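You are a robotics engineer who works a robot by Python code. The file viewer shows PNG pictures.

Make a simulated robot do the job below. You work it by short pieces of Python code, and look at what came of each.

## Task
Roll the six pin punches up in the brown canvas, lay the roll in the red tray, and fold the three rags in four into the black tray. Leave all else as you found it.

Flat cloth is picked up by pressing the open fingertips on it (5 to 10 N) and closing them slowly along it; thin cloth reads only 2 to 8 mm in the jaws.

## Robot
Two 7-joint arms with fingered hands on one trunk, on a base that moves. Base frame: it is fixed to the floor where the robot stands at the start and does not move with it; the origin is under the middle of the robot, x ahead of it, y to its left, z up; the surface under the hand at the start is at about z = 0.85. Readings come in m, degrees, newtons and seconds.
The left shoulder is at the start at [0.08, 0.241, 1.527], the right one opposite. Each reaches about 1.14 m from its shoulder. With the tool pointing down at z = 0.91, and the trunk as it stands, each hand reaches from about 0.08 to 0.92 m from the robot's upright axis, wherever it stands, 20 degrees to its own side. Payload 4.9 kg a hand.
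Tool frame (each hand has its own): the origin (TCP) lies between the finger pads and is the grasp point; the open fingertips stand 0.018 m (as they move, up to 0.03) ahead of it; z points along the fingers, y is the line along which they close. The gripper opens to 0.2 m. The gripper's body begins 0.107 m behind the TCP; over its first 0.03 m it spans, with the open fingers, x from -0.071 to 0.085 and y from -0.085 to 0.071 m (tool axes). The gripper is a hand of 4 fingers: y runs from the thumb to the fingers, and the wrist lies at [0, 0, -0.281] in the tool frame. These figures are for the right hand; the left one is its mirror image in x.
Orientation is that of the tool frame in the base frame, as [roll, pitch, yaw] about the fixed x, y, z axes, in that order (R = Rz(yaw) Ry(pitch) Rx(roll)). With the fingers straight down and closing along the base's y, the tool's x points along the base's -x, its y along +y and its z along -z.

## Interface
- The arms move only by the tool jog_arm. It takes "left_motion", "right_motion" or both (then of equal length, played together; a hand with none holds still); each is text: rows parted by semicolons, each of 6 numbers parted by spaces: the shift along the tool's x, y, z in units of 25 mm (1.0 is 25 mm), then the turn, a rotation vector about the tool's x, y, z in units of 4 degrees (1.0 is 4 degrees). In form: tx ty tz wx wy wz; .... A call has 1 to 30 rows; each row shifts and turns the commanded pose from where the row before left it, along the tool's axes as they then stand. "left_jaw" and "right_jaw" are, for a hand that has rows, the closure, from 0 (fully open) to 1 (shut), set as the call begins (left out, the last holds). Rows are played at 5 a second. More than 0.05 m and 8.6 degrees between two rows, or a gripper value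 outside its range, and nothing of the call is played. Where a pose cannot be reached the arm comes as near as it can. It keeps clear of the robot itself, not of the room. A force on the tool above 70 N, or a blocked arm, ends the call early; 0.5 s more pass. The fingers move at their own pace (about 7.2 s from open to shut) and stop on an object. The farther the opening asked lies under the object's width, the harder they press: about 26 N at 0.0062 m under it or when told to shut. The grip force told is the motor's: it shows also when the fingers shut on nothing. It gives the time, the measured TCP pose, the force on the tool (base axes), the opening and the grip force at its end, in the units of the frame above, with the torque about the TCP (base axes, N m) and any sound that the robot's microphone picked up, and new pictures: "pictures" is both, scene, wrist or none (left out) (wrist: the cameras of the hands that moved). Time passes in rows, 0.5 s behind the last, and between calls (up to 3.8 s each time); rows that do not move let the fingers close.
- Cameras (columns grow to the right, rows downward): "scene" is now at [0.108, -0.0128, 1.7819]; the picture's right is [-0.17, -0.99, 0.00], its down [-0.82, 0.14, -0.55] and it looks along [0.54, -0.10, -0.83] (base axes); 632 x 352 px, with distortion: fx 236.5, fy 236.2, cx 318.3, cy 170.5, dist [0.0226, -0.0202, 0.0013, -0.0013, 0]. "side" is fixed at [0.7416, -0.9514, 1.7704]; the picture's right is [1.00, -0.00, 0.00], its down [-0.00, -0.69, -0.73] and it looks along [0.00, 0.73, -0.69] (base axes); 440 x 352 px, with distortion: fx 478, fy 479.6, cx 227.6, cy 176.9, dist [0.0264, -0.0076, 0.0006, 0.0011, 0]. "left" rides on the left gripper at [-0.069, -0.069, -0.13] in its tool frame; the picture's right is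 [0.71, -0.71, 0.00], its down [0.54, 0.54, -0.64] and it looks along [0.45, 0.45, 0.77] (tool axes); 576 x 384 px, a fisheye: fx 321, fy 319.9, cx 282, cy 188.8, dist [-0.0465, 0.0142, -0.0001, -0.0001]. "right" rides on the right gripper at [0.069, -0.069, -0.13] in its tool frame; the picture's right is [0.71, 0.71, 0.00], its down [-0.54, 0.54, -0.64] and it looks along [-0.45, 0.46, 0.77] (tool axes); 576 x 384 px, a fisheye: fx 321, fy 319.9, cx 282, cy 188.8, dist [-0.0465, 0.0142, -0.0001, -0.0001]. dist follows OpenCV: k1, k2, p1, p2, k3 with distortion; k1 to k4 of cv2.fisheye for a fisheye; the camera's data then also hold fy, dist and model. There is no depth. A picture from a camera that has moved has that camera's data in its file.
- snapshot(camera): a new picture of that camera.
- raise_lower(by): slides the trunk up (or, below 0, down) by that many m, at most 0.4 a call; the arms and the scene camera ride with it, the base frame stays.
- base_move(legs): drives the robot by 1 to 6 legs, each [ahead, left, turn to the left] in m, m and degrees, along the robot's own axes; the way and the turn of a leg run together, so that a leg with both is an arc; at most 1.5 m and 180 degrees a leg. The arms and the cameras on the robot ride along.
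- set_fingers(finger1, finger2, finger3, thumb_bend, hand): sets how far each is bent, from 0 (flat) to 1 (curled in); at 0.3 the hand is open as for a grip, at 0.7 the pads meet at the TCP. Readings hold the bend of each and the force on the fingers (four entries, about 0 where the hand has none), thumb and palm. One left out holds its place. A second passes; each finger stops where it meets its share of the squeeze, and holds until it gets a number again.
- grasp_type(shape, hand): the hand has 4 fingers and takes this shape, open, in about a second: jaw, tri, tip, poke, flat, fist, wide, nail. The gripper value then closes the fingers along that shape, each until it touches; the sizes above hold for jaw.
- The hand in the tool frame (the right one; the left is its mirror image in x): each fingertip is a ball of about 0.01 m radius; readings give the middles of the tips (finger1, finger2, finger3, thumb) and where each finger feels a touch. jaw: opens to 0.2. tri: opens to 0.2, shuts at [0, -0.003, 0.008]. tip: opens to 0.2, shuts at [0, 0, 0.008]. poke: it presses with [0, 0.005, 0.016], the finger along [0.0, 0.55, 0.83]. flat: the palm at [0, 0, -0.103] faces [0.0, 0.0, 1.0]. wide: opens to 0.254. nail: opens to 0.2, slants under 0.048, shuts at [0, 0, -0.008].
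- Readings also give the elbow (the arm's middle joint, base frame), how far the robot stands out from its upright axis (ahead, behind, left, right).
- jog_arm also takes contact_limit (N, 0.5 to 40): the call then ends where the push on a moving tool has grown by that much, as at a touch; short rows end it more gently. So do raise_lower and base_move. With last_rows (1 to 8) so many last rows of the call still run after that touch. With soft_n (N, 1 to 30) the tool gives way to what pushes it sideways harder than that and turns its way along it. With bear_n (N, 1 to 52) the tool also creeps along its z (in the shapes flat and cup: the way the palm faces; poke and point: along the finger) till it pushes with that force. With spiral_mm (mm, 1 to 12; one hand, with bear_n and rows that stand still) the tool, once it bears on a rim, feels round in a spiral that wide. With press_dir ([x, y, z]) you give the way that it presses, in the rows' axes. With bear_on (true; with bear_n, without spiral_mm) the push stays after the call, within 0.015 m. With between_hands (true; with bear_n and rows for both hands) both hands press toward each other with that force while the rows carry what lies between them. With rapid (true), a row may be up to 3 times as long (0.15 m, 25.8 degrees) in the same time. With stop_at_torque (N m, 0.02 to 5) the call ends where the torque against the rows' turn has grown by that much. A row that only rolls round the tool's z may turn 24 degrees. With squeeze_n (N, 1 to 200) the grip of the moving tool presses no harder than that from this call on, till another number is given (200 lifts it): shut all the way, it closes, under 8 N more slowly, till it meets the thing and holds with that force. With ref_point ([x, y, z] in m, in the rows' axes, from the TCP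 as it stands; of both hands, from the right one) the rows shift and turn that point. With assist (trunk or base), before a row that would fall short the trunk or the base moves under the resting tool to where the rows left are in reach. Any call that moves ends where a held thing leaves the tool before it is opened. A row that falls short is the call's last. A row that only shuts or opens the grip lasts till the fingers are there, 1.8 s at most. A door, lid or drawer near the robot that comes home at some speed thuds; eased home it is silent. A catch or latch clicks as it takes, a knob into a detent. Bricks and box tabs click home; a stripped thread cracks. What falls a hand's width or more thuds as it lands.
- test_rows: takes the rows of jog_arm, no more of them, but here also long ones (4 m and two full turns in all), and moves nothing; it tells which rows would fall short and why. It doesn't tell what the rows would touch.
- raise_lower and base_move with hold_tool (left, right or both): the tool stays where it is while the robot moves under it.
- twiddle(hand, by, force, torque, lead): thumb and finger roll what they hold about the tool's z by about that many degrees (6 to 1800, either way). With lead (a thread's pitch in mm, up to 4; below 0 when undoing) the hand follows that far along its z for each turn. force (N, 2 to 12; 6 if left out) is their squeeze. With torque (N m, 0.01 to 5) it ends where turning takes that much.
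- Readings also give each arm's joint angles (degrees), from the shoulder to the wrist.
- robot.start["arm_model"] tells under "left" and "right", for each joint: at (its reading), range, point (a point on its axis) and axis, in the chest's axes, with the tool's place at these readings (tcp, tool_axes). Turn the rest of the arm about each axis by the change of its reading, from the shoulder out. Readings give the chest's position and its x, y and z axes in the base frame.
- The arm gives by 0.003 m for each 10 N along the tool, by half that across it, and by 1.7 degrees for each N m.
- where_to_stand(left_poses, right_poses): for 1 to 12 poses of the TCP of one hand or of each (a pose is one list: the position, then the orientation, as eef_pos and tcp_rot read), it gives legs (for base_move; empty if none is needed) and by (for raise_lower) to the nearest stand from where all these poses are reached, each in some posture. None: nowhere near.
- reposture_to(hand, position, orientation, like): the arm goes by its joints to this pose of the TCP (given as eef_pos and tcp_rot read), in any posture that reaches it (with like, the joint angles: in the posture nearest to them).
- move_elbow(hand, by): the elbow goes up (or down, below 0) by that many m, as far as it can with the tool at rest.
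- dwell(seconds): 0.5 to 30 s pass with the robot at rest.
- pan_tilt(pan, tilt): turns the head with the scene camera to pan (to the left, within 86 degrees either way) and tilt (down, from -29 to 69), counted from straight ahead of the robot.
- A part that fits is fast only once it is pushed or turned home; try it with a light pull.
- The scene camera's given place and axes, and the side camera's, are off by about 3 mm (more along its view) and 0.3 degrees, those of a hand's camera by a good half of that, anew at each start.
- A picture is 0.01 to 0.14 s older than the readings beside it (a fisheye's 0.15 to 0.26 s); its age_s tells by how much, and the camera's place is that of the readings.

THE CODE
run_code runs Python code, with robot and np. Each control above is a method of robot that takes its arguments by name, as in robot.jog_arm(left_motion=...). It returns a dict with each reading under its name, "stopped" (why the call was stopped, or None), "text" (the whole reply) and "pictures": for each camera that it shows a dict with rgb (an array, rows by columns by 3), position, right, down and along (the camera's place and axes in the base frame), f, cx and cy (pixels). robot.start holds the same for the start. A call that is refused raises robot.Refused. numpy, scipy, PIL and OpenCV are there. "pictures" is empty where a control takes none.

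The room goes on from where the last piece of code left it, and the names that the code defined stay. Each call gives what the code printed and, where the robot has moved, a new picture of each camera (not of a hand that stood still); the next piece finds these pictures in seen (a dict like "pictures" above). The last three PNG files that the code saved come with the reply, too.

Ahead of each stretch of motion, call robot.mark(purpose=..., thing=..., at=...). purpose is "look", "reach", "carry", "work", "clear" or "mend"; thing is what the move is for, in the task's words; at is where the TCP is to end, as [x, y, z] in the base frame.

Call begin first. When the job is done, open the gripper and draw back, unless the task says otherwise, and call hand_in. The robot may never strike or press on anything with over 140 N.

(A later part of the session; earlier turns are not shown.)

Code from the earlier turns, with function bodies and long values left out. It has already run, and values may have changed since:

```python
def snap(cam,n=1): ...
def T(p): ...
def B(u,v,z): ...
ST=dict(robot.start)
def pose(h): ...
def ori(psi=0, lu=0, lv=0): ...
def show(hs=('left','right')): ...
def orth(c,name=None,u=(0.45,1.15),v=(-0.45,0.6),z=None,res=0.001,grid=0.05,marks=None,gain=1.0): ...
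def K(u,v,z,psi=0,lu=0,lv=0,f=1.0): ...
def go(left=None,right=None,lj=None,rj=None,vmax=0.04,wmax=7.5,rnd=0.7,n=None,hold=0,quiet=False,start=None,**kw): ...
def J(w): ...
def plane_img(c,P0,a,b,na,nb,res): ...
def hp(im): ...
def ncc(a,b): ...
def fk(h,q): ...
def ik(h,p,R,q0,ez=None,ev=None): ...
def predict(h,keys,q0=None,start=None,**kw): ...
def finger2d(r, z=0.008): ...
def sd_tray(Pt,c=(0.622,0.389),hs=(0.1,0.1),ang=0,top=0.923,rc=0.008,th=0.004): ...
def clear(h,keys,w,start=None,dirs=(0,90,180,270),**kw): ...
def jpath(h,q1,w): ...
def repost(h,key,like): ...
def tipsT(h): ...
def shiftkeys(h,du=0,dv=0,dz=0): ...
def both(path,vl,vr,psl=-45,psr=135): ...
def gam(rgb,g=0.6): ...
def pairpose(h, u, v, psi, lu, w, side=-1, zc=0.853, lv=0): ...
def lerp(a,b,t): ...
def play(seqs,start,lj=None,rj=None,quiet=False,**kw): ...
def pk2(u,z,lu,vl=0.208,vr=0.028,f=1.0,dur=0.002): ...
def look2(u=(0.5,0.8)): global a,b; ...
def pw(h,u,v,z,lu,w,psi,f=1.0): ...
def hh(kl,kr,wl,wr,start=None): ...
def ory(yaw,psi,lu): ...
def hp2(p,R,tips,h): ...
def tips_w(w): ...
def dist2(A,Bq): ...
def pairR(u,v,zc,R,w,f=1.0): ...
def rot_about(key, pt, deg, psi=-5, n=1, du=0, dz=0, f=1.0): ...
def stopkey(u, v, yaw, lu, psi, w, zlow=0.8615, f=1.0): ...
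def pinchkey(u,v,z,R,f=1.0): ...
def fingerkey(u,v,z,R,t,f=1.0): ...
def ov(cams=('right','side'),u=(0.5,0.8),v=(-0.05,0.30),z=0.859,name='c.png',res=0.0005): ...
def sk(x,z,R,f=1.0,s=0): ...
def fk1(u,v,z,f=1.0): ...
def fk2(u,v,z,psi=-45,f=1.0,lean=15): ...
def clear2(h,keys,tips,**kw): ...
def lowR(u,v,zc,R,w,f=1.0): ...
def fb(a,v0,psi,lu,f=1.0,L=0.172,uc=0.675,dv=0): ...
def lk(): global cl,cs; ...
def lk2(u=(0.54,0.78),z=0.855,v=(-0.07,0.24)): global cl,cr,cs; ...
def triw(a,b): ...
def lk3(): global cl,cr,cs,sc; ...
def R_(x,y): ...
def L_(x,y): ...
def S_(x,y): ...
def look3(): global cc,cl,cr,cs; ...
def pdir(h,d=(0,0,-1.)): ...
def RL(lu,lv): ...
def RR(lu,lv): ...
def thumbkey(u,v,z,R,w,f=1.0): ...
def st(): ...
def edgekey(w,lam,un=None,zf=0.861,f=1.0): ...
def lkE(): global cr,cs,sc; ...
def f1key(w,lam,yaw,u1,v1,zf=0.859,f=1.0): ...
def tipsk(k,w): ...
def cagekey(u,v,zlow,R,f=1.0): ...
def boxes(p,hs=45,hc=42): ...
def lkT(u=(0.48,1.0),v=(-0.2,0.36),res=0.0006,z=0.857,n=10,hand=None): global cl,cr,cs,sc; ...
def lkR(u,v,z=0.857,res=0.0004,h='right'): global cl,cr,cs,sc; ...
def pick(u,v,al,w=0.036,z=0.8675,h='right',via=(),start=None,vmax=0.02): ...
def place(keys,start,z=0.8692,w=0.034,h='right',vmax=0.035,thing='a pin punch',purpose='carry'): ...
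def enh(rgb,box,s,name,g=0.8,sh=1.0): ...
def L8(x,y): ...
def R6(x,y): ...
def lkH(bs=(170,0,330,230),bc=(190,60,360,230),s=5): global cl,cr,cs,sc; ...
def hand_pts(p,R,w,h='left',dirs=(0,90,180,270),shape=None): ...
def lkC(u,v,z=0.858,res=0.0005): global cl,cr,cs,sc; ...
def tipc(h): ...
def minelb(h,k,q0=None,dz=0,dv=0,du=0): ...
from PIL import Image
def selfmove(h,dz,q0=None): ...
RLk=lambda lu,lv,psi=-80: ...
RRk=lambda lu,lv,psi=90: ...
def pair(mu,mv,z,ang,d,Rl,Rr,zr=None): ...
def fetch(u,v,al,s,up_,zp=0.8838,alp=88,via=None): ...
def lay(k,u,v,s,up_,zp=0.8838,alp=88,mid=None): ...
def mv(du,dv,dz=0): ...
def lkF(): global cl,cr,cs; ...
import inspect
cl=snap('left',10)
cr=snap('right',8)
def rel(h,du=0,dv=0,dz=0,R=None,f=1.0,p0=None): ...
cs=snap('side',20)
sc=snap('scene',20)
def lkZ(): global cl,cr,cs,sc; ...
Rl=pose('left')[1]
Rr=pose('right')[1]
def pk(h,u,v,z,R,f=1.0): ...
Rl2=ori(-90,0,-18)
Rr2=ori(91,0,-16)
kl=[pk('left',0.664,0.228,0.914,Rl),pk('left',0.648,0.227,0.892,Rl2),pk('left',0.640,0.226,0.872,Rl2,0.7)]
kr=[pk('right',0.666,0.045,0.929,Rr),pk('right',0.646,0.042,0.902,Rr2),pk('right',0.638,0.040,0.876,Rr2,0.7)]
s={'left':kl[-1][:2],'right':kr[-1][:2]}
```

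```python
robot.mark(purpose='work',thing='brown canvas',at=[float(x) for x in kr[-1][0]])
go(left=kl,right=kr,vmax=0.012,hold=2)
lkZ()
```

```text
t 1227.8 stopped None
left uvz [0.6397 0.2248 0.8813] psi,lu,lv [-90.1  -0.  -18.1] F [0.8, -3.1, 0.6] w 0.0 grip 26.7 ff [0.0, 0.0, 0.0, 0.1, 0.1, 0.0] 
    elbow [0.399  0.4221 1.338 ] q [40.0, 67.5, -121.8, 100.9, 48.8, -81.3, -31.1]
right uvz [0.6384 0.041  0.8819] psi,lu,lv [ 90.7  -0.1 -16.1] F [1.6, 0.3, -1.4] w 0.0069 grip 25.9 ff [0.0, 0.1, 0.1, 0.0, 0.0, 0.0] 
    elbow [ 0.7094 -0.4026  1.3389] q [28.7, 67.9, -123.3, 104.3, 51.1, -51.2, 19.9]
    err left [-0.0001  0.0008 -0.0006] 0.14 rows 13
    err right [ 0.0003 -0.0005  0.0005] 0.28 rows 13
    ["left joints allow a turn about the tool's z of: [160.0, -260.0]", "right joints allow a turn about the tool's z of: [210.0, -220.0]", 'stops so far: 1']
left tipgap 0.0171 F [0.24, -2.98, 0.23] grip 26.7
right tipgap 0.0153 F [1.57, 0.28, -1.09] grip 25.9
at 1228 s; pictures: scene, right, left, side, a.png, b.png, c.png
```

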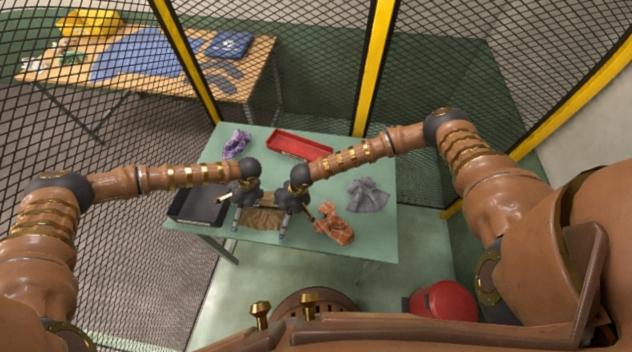

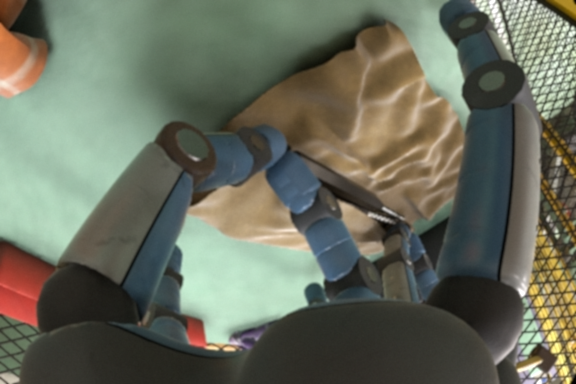

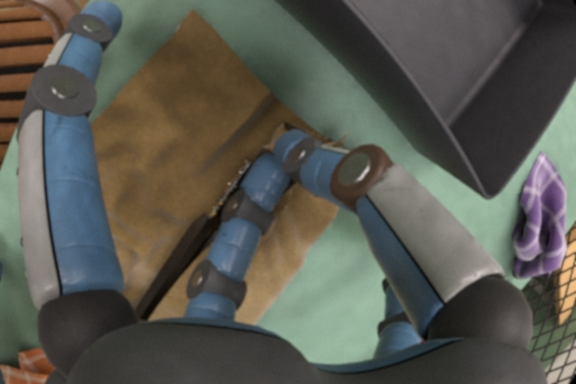

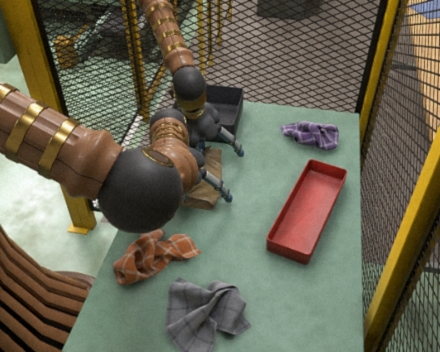

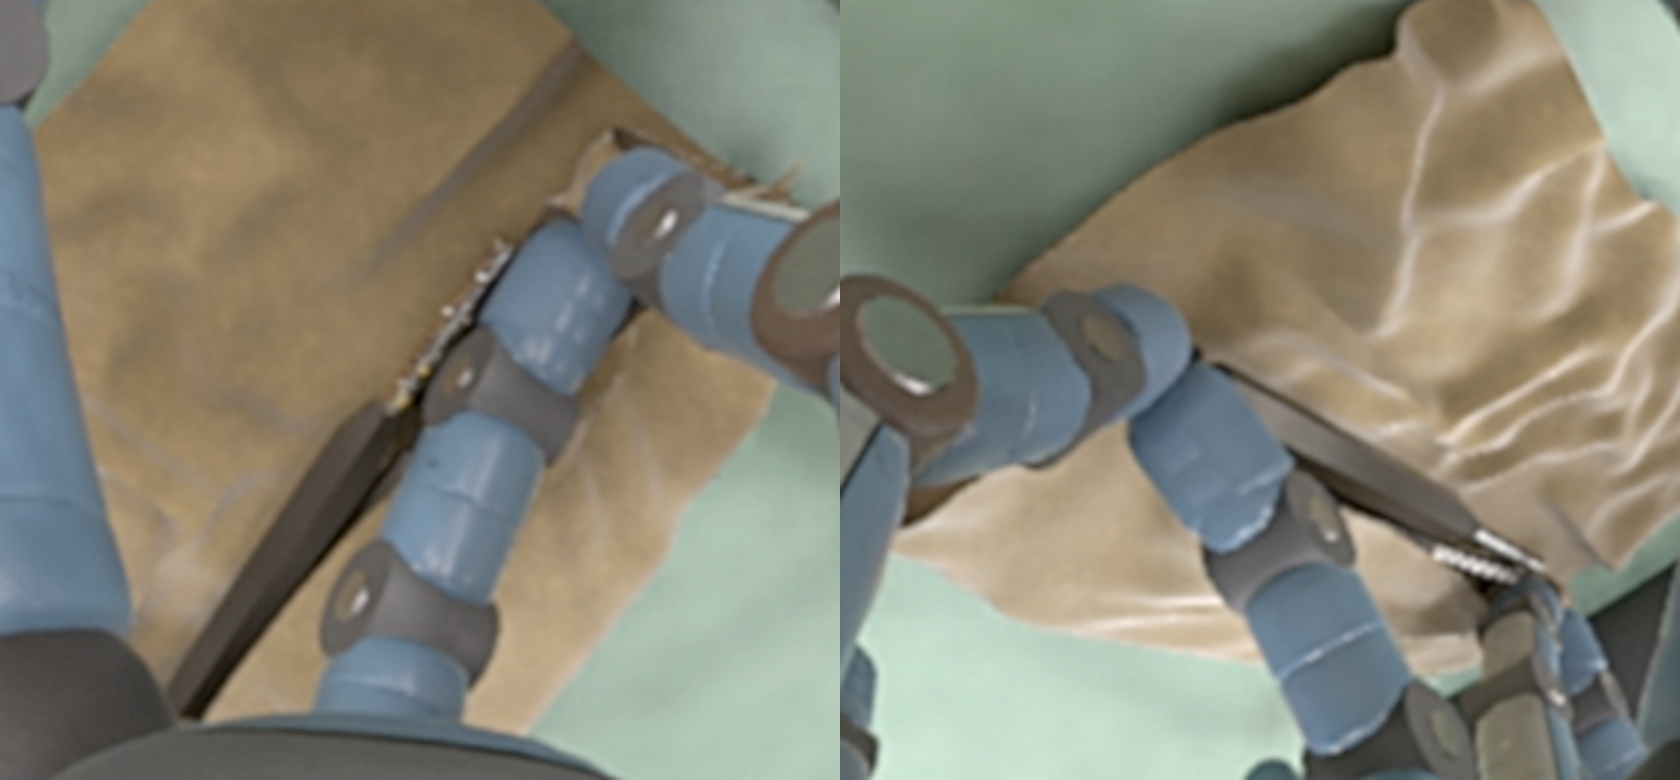

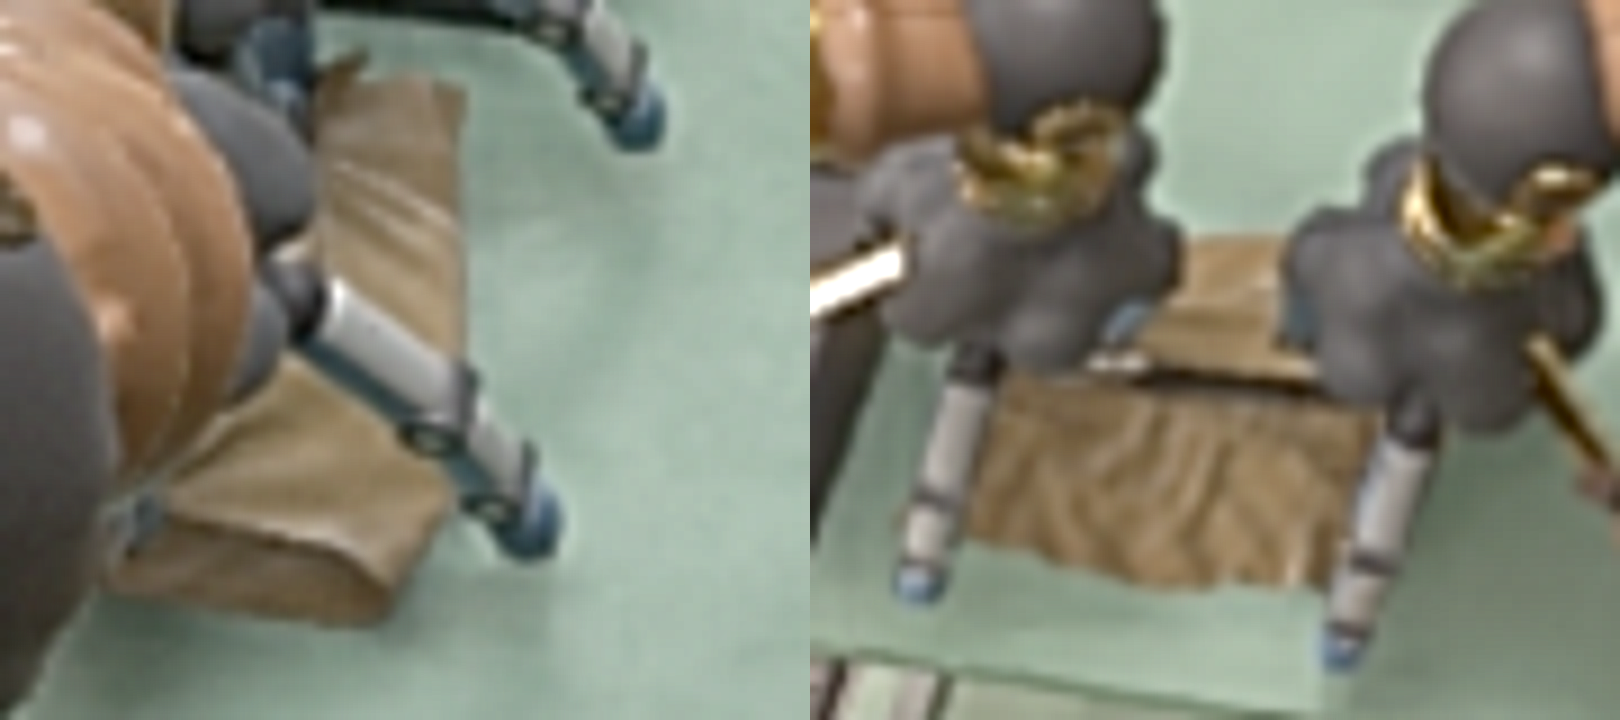

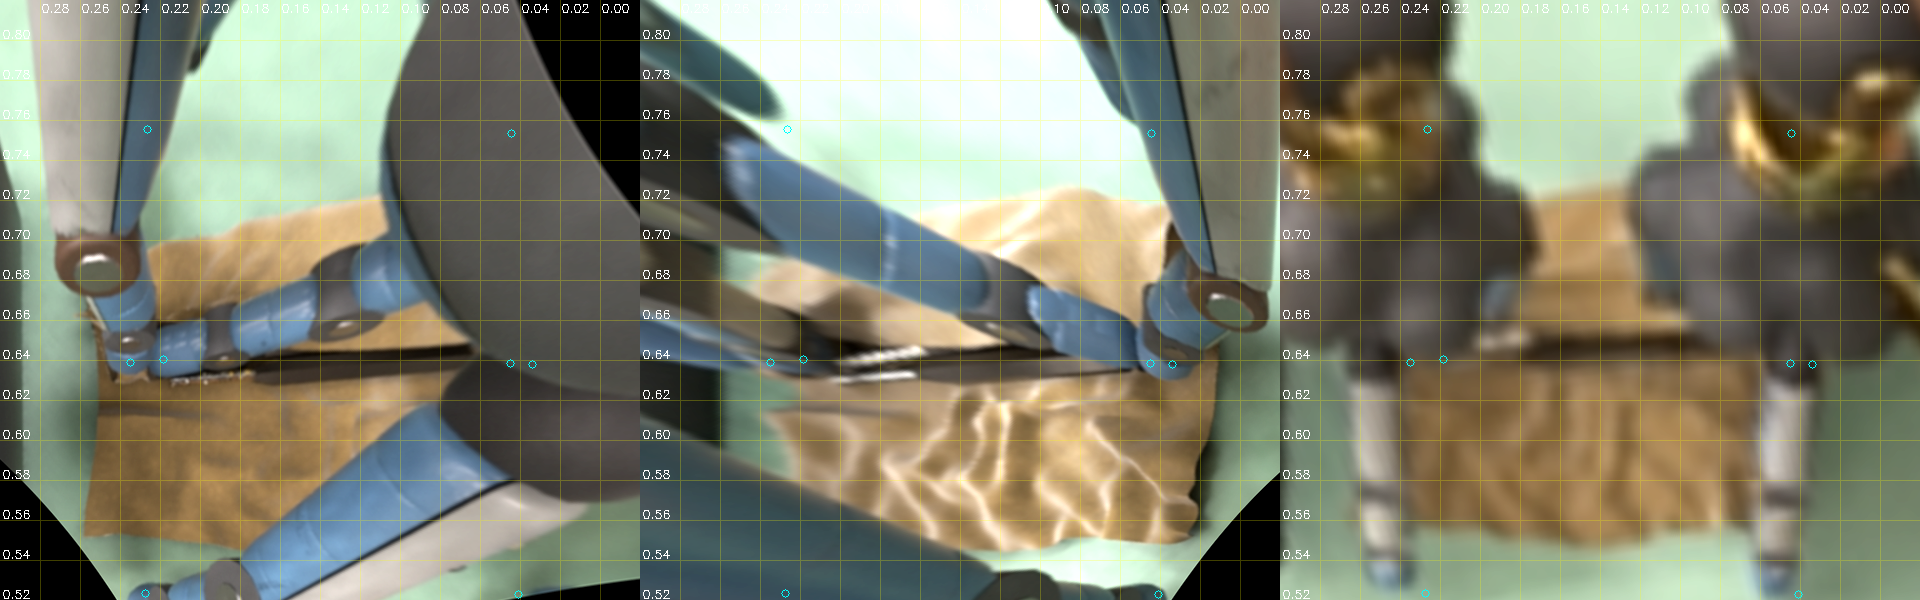

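```python
P0=robot.start['pictures'];print(P0.keys())
A=orth(P0['side'],None,u=(0.48,1.1),v=(-0.4,0.53),z=0.855,res=0.0008,gain=1.2,grid=0.05)
Image.fromarray(A).save('a.png')
A=orth(P0['scene'],None,u=(0.48,1.1),v=(-0.4,0.53),z=0.855,res=0.0008,gain=1.2,grid=0.05)
Image.fromarray(A).save('b.png')
import glob,os
print(sorted(glob.glob('*.png'),key=os.path.getmtime))
```

```text
dict_keys(['scene', 'right', 'left', 'side'])
['c.png', 'a.png', 'b.png']
at 1228 s; pictures: a.png, b.png
```

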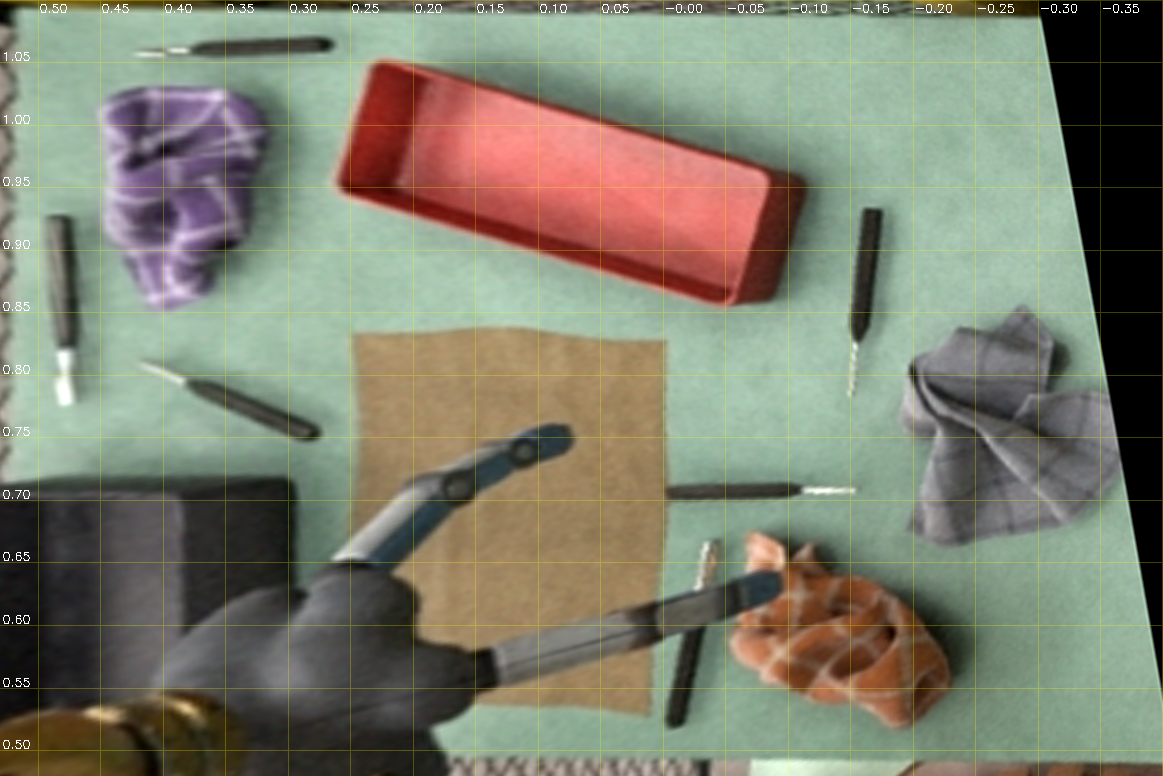

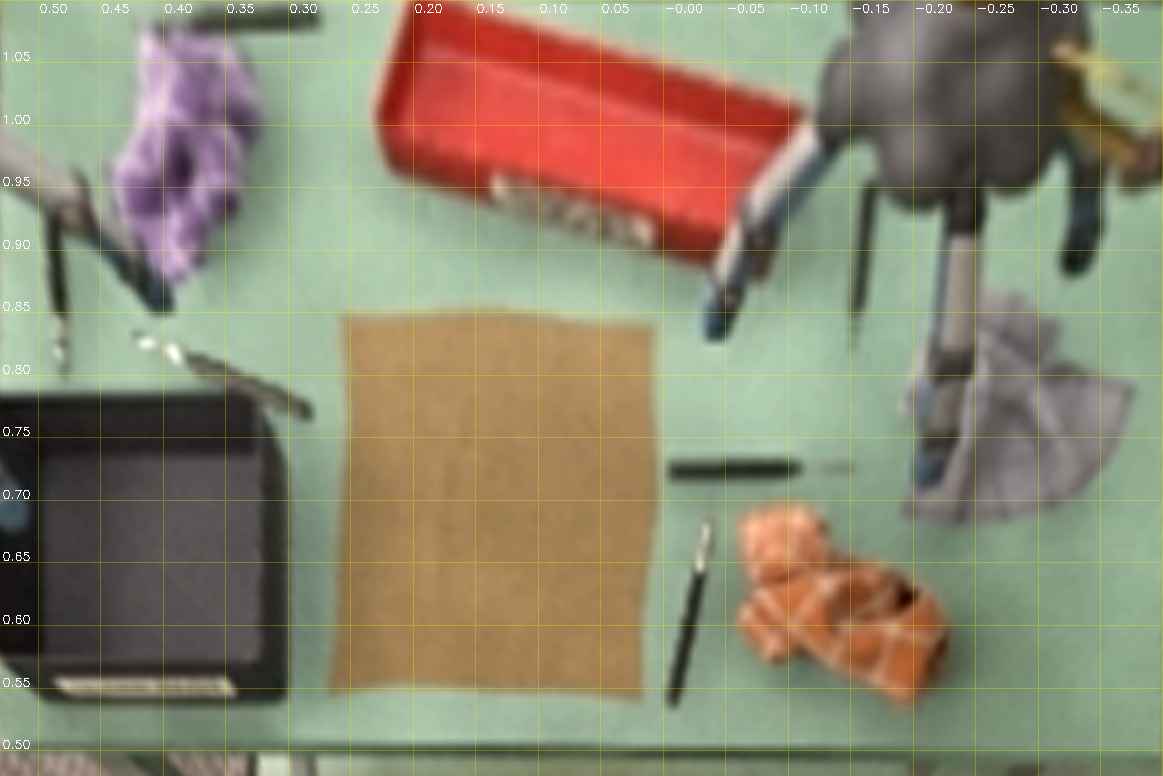

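```python
import linecache
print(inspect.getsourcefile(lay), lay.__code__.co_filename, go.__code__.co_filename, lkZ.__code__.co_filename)
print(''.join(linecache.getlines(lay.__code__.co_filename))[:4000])
print('-----')
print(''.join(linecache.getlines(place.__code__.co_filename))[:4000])
print('-----')
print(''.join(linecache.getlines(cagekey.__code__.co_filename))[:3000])
```

```text
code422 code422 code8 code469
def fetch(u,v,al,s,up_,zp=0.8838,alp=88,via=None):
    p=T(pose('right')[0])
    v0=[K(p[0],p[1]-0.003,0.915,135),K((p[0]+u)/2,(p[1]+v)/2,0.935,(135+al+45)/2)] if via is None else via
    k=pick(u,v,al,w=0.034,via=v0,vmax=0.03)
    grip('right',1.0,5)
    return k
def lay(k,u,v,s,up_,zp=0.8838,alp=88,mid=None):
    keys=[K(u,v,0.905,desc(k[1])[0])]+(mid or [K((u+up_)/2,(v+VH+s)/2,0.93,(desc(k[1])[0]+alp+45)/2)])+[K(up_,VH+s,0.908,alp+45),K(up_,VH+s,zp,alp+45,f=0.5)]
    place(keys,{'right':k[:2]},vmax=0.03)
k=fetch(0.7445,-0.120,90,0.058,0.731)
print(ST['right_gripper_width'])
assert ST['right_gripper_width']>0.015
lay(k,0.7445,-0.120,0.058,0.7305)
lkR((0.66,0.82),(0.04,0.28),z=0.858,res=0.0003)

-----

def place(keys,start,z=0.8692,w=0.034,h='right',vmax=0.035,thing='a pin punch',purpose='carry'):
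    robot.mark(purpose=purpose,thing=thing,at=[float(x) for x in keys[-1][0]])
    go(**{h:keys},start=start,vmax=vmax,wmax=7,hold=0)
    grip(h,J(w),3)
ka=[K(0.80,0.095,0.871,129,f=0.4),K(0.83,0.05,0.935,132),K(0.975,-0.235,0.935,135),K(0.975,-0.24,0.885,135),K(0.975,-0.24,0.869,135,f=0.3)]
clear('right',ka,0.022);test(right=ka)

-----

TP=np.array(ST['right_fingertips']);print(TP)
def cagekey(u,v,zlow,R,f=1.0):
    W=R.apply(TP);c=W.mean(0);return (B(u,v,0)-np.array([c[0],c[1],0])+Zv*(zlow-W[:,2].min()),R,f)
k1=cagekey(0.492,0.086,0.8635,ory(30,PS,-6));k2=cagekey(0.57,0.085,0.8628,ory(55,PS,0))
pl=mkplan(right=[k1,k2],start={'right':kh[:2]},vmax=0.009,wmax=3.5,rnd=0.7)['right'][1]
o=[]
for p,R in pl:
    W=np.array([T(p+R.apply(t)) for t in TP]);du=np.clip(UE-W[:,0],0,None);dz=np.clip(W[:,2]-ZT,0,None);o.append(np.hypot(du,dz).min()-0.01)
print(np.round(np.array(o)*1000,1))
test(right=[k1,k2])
at 1228 s; pictures: none, as the robot has not moved
```

```python
import re
ks=sorted([k for k in linecache.cache if re.fullmatch(r'code\d+',k)],key=lambda s:int(s[4:]))
print(len(ks),ks[:3],ks[-3:])
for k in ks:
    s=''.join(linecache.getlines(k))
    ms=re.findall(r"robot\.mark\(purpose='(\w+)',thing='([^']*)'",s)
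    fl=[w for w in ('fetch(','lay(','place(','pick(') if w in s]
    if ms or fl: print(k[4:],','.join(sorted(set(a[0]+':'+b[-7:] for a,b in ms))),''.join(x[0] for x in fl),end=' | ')
```

```text
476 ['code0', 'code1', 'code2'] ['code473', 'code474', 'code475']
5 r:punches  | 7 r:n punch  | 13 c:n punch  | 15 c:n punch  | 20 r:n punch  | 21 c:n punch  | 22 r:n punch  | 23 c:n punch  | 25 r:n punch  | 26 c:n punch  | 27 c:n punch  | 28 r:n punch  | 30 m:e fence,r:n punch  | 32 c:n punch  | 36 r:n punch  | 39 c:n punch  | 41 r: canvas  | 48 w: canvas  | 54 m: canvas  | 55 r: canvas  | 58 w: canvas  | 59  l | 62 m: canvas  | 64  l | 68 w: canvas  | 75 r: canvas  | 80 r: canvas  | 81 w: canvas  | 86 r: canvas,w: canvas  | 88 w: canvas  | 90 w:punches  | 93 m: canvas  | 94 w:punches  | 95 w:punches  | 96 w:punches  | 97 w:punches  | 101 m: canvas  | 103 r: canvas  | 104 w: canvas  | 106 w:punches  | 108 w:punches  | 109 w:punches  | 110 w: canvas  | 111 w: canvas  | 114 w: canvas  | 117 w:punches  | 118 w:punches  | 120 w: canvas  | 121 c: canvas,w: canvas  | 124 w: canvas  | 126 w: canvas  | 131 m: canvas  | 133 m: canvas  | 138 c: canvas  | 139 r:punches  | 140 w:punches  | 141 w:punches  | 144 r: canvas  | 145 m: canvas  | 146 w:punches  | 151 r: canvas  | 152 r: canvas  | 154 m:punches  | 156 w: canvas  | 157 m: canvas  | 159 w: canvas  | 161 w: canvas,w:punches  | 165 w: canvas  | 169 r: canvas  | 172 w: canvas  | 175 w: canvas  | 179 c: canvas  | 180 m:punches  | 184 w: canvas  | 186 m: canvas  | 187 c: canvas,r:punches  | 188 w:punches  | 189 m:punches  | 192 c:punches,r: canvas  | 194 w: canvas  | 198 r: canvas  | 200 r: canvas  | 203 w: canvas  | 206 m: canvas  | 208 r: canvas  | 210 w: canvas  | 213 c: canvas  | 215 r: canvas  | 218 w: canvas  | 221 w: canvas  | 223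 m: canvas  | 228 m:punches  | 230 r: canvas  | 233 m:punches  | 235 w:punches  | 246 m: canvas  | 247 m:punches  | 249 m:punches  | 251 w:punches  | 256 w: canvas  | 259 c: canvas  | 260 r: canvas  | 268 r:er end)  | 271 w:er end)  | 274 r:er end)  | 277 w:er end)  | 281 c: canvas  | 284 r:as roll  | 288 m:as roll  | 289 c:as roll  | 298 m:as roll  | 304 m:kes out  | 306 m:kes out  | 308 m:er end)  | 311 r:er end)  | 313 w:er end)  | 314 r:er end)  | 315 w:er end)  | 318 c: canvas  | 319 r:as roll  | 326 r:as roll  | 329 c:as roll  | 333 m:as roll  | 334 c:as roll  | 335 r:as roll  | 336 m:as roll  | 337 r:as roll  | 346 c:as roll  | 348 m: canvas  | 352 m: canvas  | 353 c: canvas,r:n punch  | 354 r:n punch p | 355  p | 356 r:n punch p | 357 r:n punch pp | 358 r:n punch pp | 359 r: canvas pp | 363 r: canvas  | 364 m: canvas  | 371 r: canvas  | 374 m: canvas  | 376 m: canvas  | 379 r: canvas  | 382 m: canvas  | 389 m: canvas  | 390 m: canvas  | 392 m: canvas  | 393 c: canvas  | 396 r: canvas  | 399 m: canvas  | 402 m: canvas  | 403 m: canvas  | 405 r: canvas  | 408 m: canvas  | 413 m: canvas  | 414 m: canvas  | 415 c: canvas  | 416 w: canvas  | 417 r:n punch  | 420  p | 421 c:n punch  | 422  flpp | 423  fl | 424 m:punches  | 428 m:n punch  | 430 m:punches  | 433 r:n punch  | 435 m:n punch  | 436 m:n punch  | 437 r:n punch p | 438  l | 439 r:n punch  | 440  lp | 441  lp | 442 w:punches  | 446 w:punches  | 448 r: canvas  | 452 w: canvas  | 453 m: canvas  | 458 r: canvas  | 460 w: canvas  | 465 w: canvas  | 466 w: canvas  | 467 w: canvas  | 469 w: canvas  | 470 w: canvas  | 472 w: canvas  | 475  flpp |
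at 1228 s; pictures: none, as the robot has not moved
```

```python
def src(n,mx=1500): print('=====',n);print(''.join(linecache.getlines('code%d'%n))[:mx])
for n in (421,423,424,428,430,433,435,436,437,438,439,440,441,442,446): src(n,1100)
```

```text
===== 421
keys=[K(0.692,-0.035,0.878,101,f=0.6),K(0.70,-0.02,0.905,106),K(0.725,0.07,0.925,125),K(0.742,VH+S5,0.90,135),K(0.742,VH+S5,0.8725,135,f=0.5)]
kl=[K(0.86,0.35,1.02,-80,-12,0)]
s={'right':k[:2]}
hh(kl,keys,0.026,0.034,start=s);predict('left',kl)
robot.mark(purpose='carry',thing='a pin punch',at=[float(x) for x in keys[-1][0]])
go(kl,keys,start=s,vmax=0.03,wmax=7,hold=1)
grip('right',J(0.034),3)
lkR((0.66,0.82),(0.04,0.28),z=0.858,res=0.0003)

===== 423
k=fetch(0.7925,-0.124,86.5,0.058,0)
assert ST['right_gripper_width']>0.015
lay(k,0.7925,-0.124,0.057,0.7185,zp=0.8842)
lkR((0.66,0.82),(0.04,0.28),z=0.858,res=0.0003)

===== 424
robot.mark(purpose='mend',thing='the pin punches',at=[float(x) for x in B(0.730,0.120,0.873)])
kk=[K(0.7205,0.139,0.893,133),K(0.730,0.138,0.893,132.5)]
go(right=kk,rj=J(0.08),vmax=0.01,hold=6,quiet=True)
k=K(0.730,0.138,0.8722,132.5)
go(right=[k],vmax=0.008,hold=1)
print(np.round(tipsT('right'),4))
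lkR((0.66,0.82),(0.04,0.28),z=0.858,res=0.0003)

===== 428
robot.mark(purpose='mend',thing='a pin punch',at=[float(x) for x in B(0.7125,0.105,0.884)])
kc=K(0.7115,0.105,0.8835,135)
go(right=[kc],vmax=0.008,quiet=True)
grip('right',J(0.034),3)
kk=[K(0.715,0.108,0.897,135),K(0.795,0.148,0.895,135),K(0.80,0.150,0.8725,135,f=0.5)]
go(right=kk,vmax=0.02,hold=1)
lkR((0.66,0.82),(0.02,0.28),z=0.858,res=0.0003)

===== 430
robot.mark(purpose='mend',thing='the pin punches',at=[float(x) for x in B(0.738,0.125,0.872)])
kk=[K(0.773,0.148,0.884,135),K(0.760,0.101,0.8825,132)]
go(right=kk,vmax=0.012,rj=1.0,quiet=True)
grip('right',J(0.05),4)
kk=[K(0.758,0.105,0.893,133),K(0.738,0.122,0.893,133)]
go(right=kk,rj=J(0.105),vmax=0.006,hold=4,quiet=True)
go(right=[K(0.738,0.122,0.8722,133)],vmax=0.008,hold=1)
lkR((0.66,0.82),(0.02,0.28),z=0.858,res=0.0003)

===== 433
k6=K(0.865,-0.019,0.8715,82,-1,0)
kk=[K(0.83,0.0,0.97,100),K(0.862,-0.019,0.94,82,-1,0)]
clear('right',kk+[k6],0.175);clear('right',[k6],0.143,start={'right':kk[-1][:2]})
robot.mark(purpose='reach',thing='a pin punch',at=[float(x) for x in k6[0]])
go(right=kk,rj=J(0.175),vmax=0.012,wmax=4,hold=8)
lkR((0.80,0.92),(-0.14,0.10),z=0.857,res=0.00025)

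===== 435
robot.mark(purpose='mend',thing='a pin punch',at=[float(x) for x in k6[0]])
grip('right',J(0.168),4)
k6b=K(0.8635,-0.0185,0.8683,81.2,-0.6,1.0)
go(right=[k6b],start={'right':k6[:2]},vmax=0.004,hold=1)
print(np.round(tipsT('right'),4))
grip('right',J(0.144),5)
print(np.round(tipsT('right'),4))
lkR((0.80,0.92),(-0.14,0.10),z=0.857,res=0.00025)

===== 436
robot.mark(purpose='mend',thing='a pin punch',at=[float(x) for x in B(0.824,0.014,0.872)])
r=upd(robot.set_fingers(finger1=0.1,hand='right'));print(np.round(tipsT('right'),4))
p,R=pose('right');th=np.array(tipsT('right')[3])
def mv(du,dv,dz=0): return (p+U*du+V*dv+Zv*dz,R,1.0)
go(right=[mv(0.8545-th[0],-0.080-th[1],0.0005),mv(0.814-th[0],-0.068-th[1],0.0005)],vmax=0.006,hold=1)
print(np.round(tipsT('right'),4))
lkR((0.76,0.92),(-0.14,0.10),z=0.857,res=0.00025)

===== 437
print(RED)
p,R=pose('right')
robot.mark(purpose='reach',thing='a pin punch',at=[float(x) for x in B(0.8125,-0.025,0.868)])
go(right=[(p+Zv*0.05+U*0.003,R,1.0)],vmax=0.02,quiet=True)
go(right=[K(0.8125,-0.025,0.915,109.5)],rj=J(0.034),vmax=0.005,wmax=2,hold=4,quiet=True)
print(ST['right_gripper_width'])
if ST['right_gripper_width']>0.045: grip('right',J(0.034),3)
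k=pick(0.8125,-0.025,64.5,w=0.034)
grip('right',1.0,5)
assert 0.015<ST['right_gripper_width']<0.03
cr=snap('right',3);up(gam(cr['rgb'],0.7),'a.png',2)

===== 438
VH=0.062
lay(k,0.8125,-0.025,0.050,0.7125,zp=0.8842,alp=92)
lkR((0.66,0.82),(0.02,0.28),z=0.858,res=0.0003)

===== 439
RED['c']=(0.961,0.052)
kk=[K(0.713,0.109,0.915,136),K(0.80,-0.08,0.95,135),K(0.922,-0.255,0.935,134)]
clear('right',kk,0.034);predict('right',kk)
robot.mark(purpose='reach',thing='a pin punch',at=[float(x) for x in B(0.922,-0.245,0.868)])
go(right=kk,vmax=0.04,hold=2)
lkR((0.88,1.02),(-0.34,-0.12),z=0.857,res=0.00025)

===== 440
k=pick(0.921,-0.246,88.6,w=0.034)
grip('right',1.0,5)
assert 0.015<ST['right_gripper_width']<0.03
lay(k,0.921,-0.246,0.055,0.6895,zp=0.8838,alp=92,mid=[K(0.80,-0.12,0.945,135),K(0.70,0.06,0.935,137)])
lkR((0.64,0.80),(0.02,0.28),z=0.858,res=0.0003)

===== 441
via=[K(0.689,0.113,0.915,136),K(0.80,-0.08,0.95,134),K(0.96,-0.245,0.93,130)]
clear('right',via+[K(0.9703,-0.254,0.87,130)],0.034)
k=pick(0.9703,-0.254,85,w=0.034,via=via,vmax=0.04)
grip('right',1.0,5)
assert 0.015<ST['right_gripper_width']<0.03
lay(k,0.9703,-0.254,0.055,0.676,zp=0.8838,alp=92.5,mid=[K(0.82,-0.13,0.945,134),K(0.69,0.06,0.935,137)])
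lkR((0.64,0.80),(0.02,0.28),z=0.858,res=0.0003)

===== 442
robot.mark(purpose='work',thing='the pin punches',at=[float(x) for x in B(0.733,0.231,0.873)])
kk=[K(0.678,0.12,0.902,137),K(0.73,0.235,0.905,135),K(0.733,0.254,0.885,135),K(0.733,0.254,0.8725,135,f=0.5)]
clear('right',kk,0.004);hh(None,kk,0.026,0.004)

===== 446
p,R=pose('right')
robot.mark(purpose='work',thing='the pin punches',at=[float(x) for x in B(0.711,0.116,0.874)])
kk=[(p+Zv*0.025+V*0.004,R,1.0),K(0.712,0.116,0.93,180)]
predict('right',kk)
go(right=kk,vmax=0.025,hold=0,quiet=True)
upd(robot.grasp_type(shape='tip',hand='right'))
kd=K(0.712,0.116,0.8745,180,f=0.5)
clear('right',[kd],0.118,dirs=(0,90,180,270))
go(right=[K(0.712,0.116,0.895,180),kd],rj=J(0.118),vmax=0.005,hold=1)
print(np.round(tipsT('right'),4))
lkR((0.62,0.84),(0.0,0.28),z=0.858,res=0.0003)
at 1228 s; pictures: none, as the robot has not moved
```

```python
cl=snap('left',12);cr=snap('right',12);sc=snap('scene',30);cs=snap('side',30)
A=enh(cl['rgb'],(130,100,370,340),4,None,0.7,1.2);Bq=enh(cr['rgb'],(180,80,420,320),4,None,0.8,1.2)
Image.fromarray(np.hstack([A,Bq])).save('a.png')
_=enh(sc['rgb'],(240,178,295,235),18,'b.png',0.8,1.0)
_=enh(cs['rgb'],(172,140,232,215),14,'c.png',0.8,1.0)
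```

```text
at 1228 s; pictures: a.png, b.png, c.png
```

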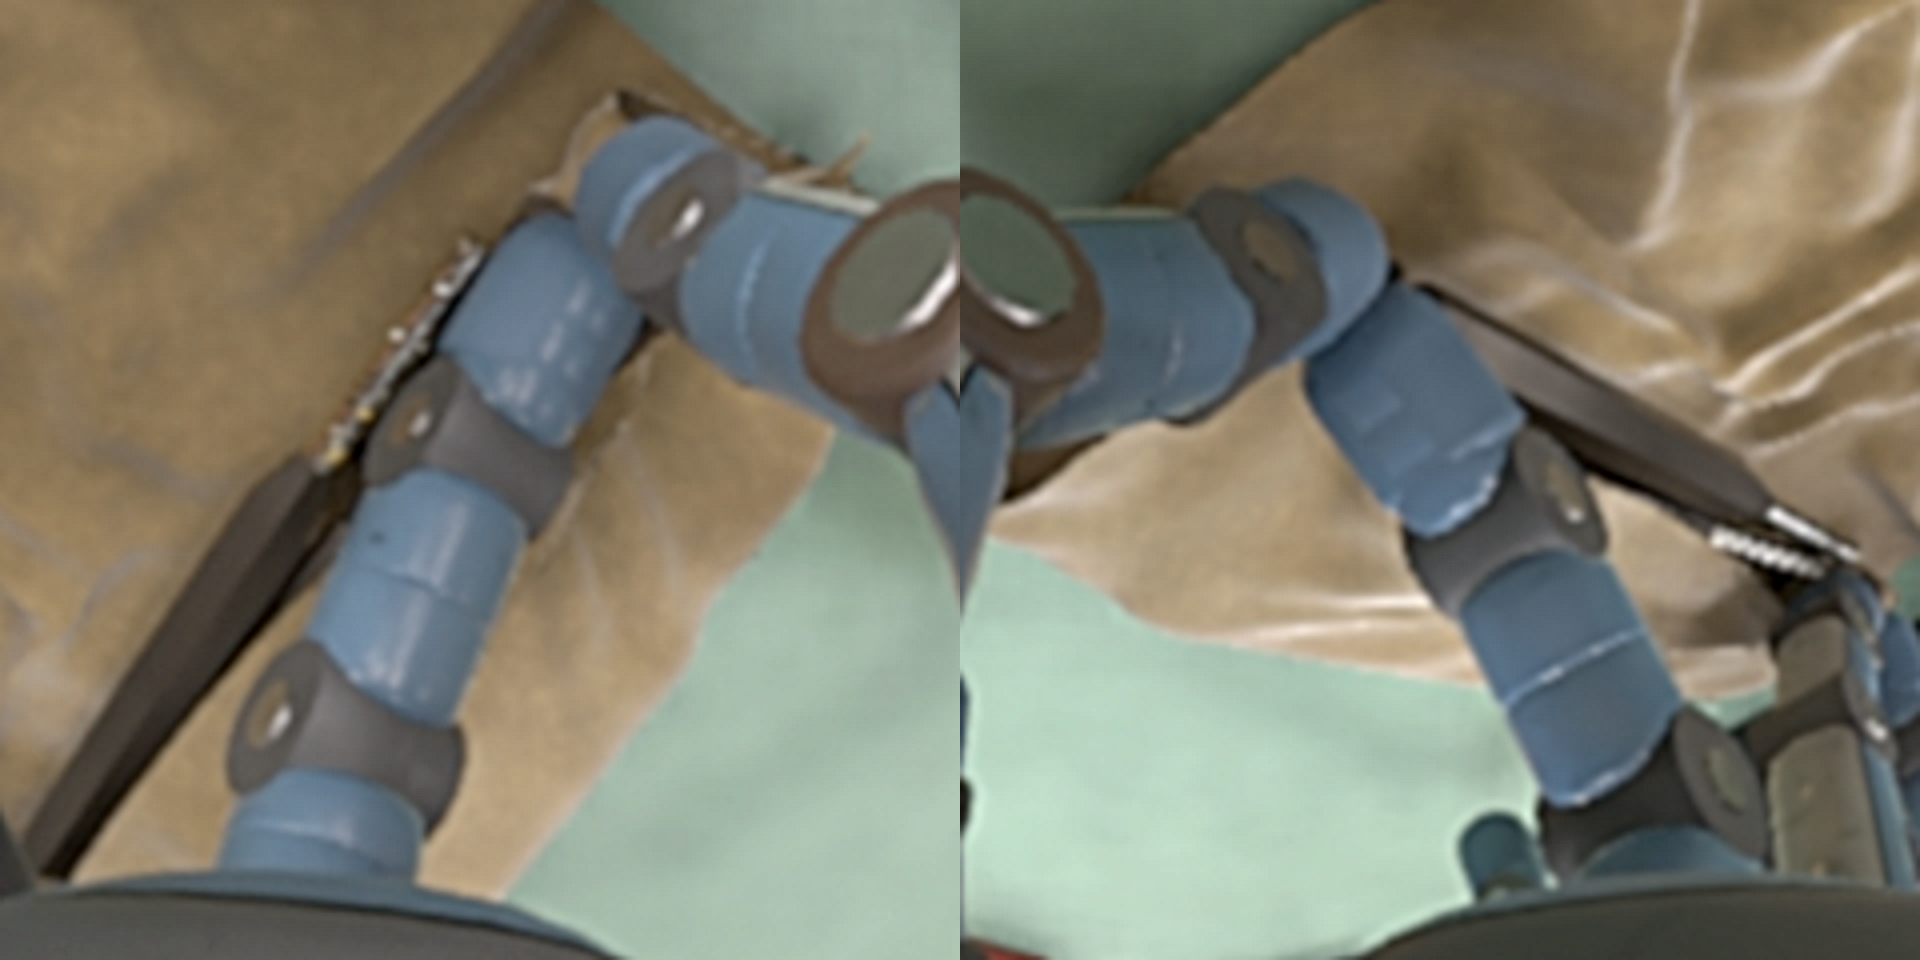

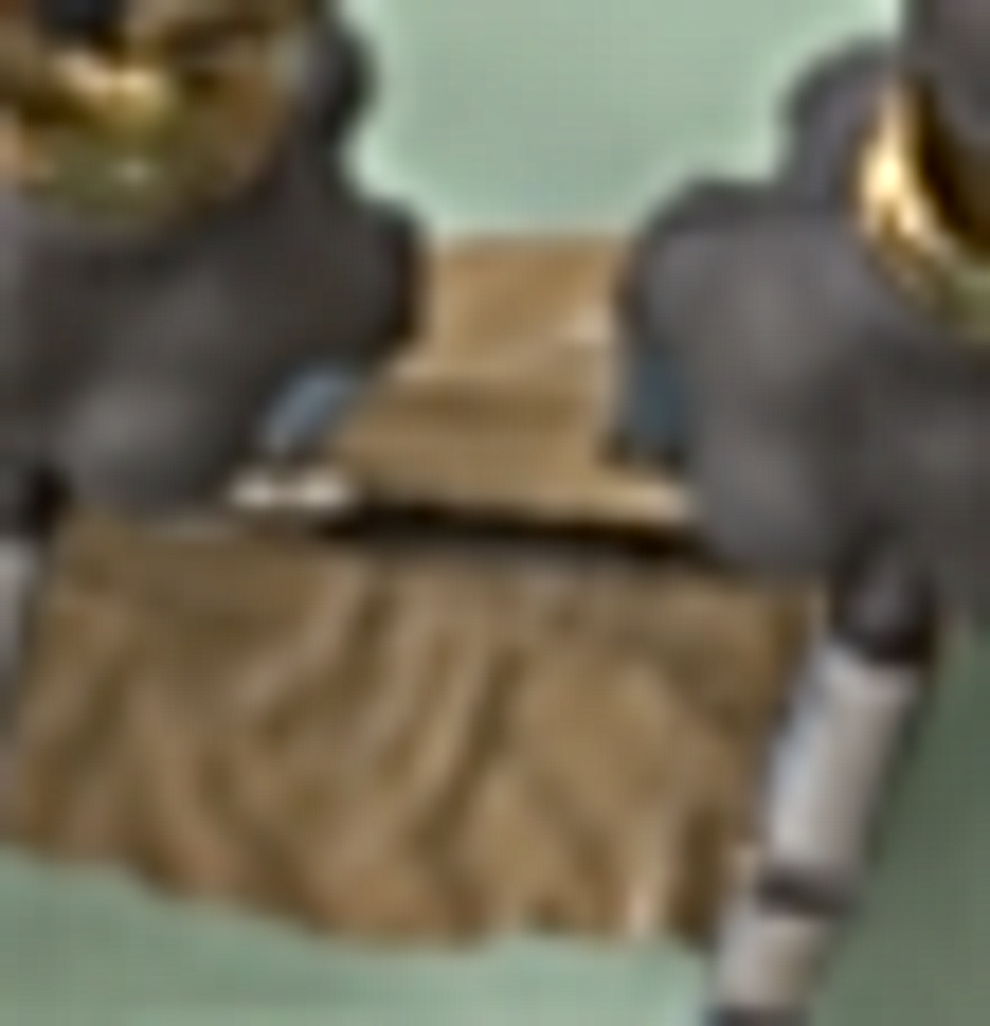

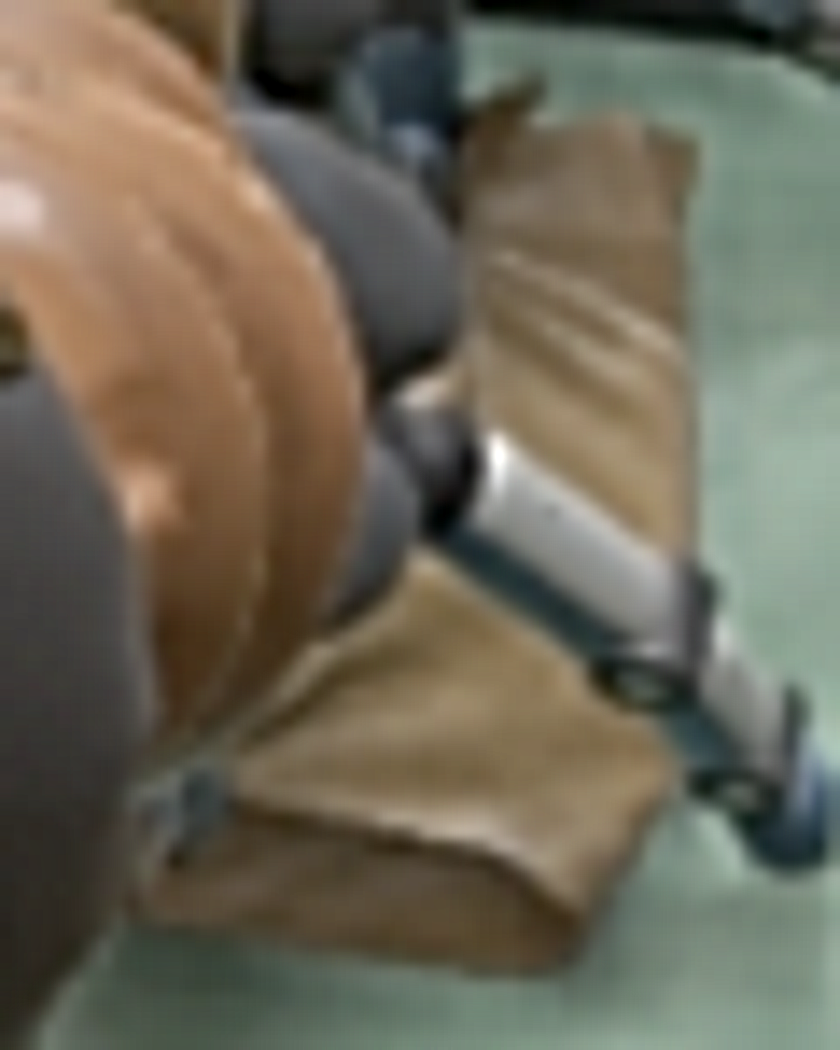

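```python
kr=[pk('right',0.627,0.038,0.870,pose('right')[1])]
robot.mark(purpose='work',thing='brown canvas',at=[float(x) for x in kr[-1][0]])
go(right=kr,vmax=0.006,quiet=True)
robot.mark(purpose='clear',thing='brown canvas',at=[float(x) for x in B(0.57,0.04,0.92)])
go(left=[rel('left',0,0,0.003)],right=[rel('right',0,0,0.003)],lj=J(0.026),rj=J(0.026),n=6,quiet=True)
show()
kl=[rel('left',-0.006,0,0.012,f=0.3),K(0.61,0.215,0.915,-90,0,-10),K(0.575,0.208,0.915,-90,0,-3)]
kr=[rel('right',-0.006,0,0.012,f=0.3),K(0.60,0.038,0.915,90,0,-10),K(0.572,0.038,0.915,90,0,-4)]
hh(kl,kr,0.034,0.034);clear('left',kl,0.034);predict('left',kl)
```

```text
t 1231.3 stopped None
left uvz [0.6394 0.2247 0.8842] psi,lu,lv [-90.1  -0.  -18.1] F [-0.6, -2.2, 1.0] w 0.0251 grip 0.1 ff [0.0, 0.0, 0.1, 0.0, 0.0, 0.0] 
    elbow [0.3988 0.4231 1.339 ] q [40.0, 67.7, -121.6, 101.3, 49.0, -81.6, -31.0]
right uvz [0.627  0.0399 0.8777] psi,lu,lv [ 90.7  -0.1 -16.1] F [2.9, 1.9, -2.1] w 0.0261 grip 0.0 ff [0.0, 0.0, 0.0, 0.1, 0.0, 0.0] 
    elbow [ 0.7055 -0.4034  1.333 ] q [28.9, 66.9, -123.7, 105.1, 49.4, -51.8, 21.1]
hand-hand mm [26. 25. 21. 15. 12.]
left clearance mm black,red,table,lfence,bfence [  6.5 149.3  10.6 273.2 336.3] at rows [0 0 0 4 0]
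left pred elbow v range 0.4237 0.4775 end [0.3148 0.4775 1.3491] q [  54.   69. -122.  113.   55.  -74.  -37.] maxerr 0.0
at 1231 s; pictures: scene, right, left, side
```

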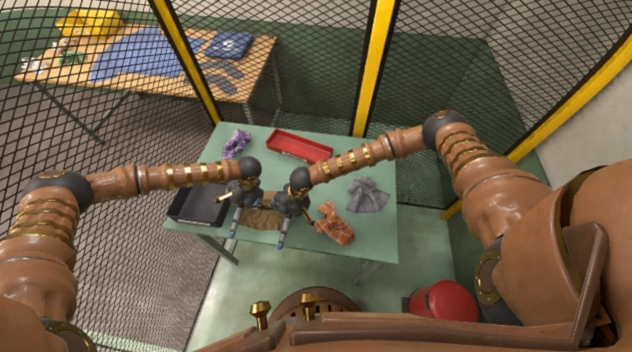

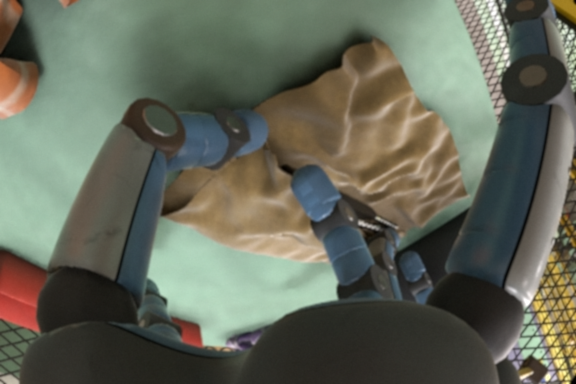

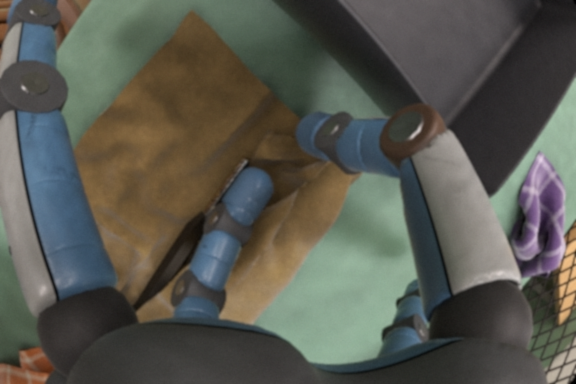

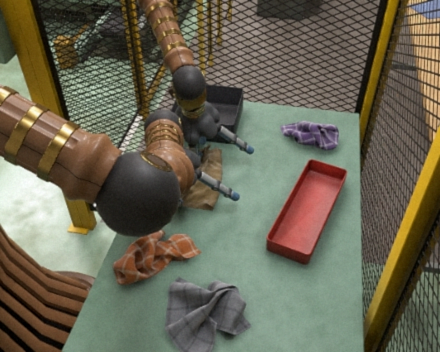

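```python
for dz in (-0.04,-0.06,-0.08,-0.10):
    q=selfmove('left',dz)
    predict('left',kl+[K(0.568,0.207,0.868,-90)],q0=q)
```

```text
elbow [0.3681 0.4196 1.2988] [  44.   62. -117.  101.   44.  -87.  -36.] 2.98497540803615e-08
left pred elbow v range 0.4199 0.4606 end [0.2675 0.4585 1.2852] q [  60.   60. -121.  108.   50.  -74.  -45.] maxerr 0.0
elbow [0.3529 0.4144 1.2788] [  46.   58. -115.  101.   41.  -90.  -39.] 4.3208555985319864e-08
left pred elbow v range 0.4146 0.4513 end [0.2516 0.4489 1.2651] q [  62.   57. -119.  108.   48.  -77.  -48.] maxerr 0.0
elbow [0.3379 0.4069 1.2588] [  47.   55. -112.  101.   38.  -92.  -42.] 5.637750903809766e-08
left pred elbow v range 0.4071 0.44 end [0.2363 0.4369 1.2451] q [  64.   53. -118.  108.   46.  -81.  -51.] maxerr 0.0
elbow [0.323  0.3971 1.2388] [  49.   51. -110.  101.   35.  -95.  -45.] 7.008203422289474e-08
left pred elbow v range 0.3973 0.426 end [0.2217 0.4225 1.2251] q [  67.   50. -116.  108.   44.  -84.  -54.] maxerr 0.0
at 1231 s; pictures: none, as the robot has not moved
```

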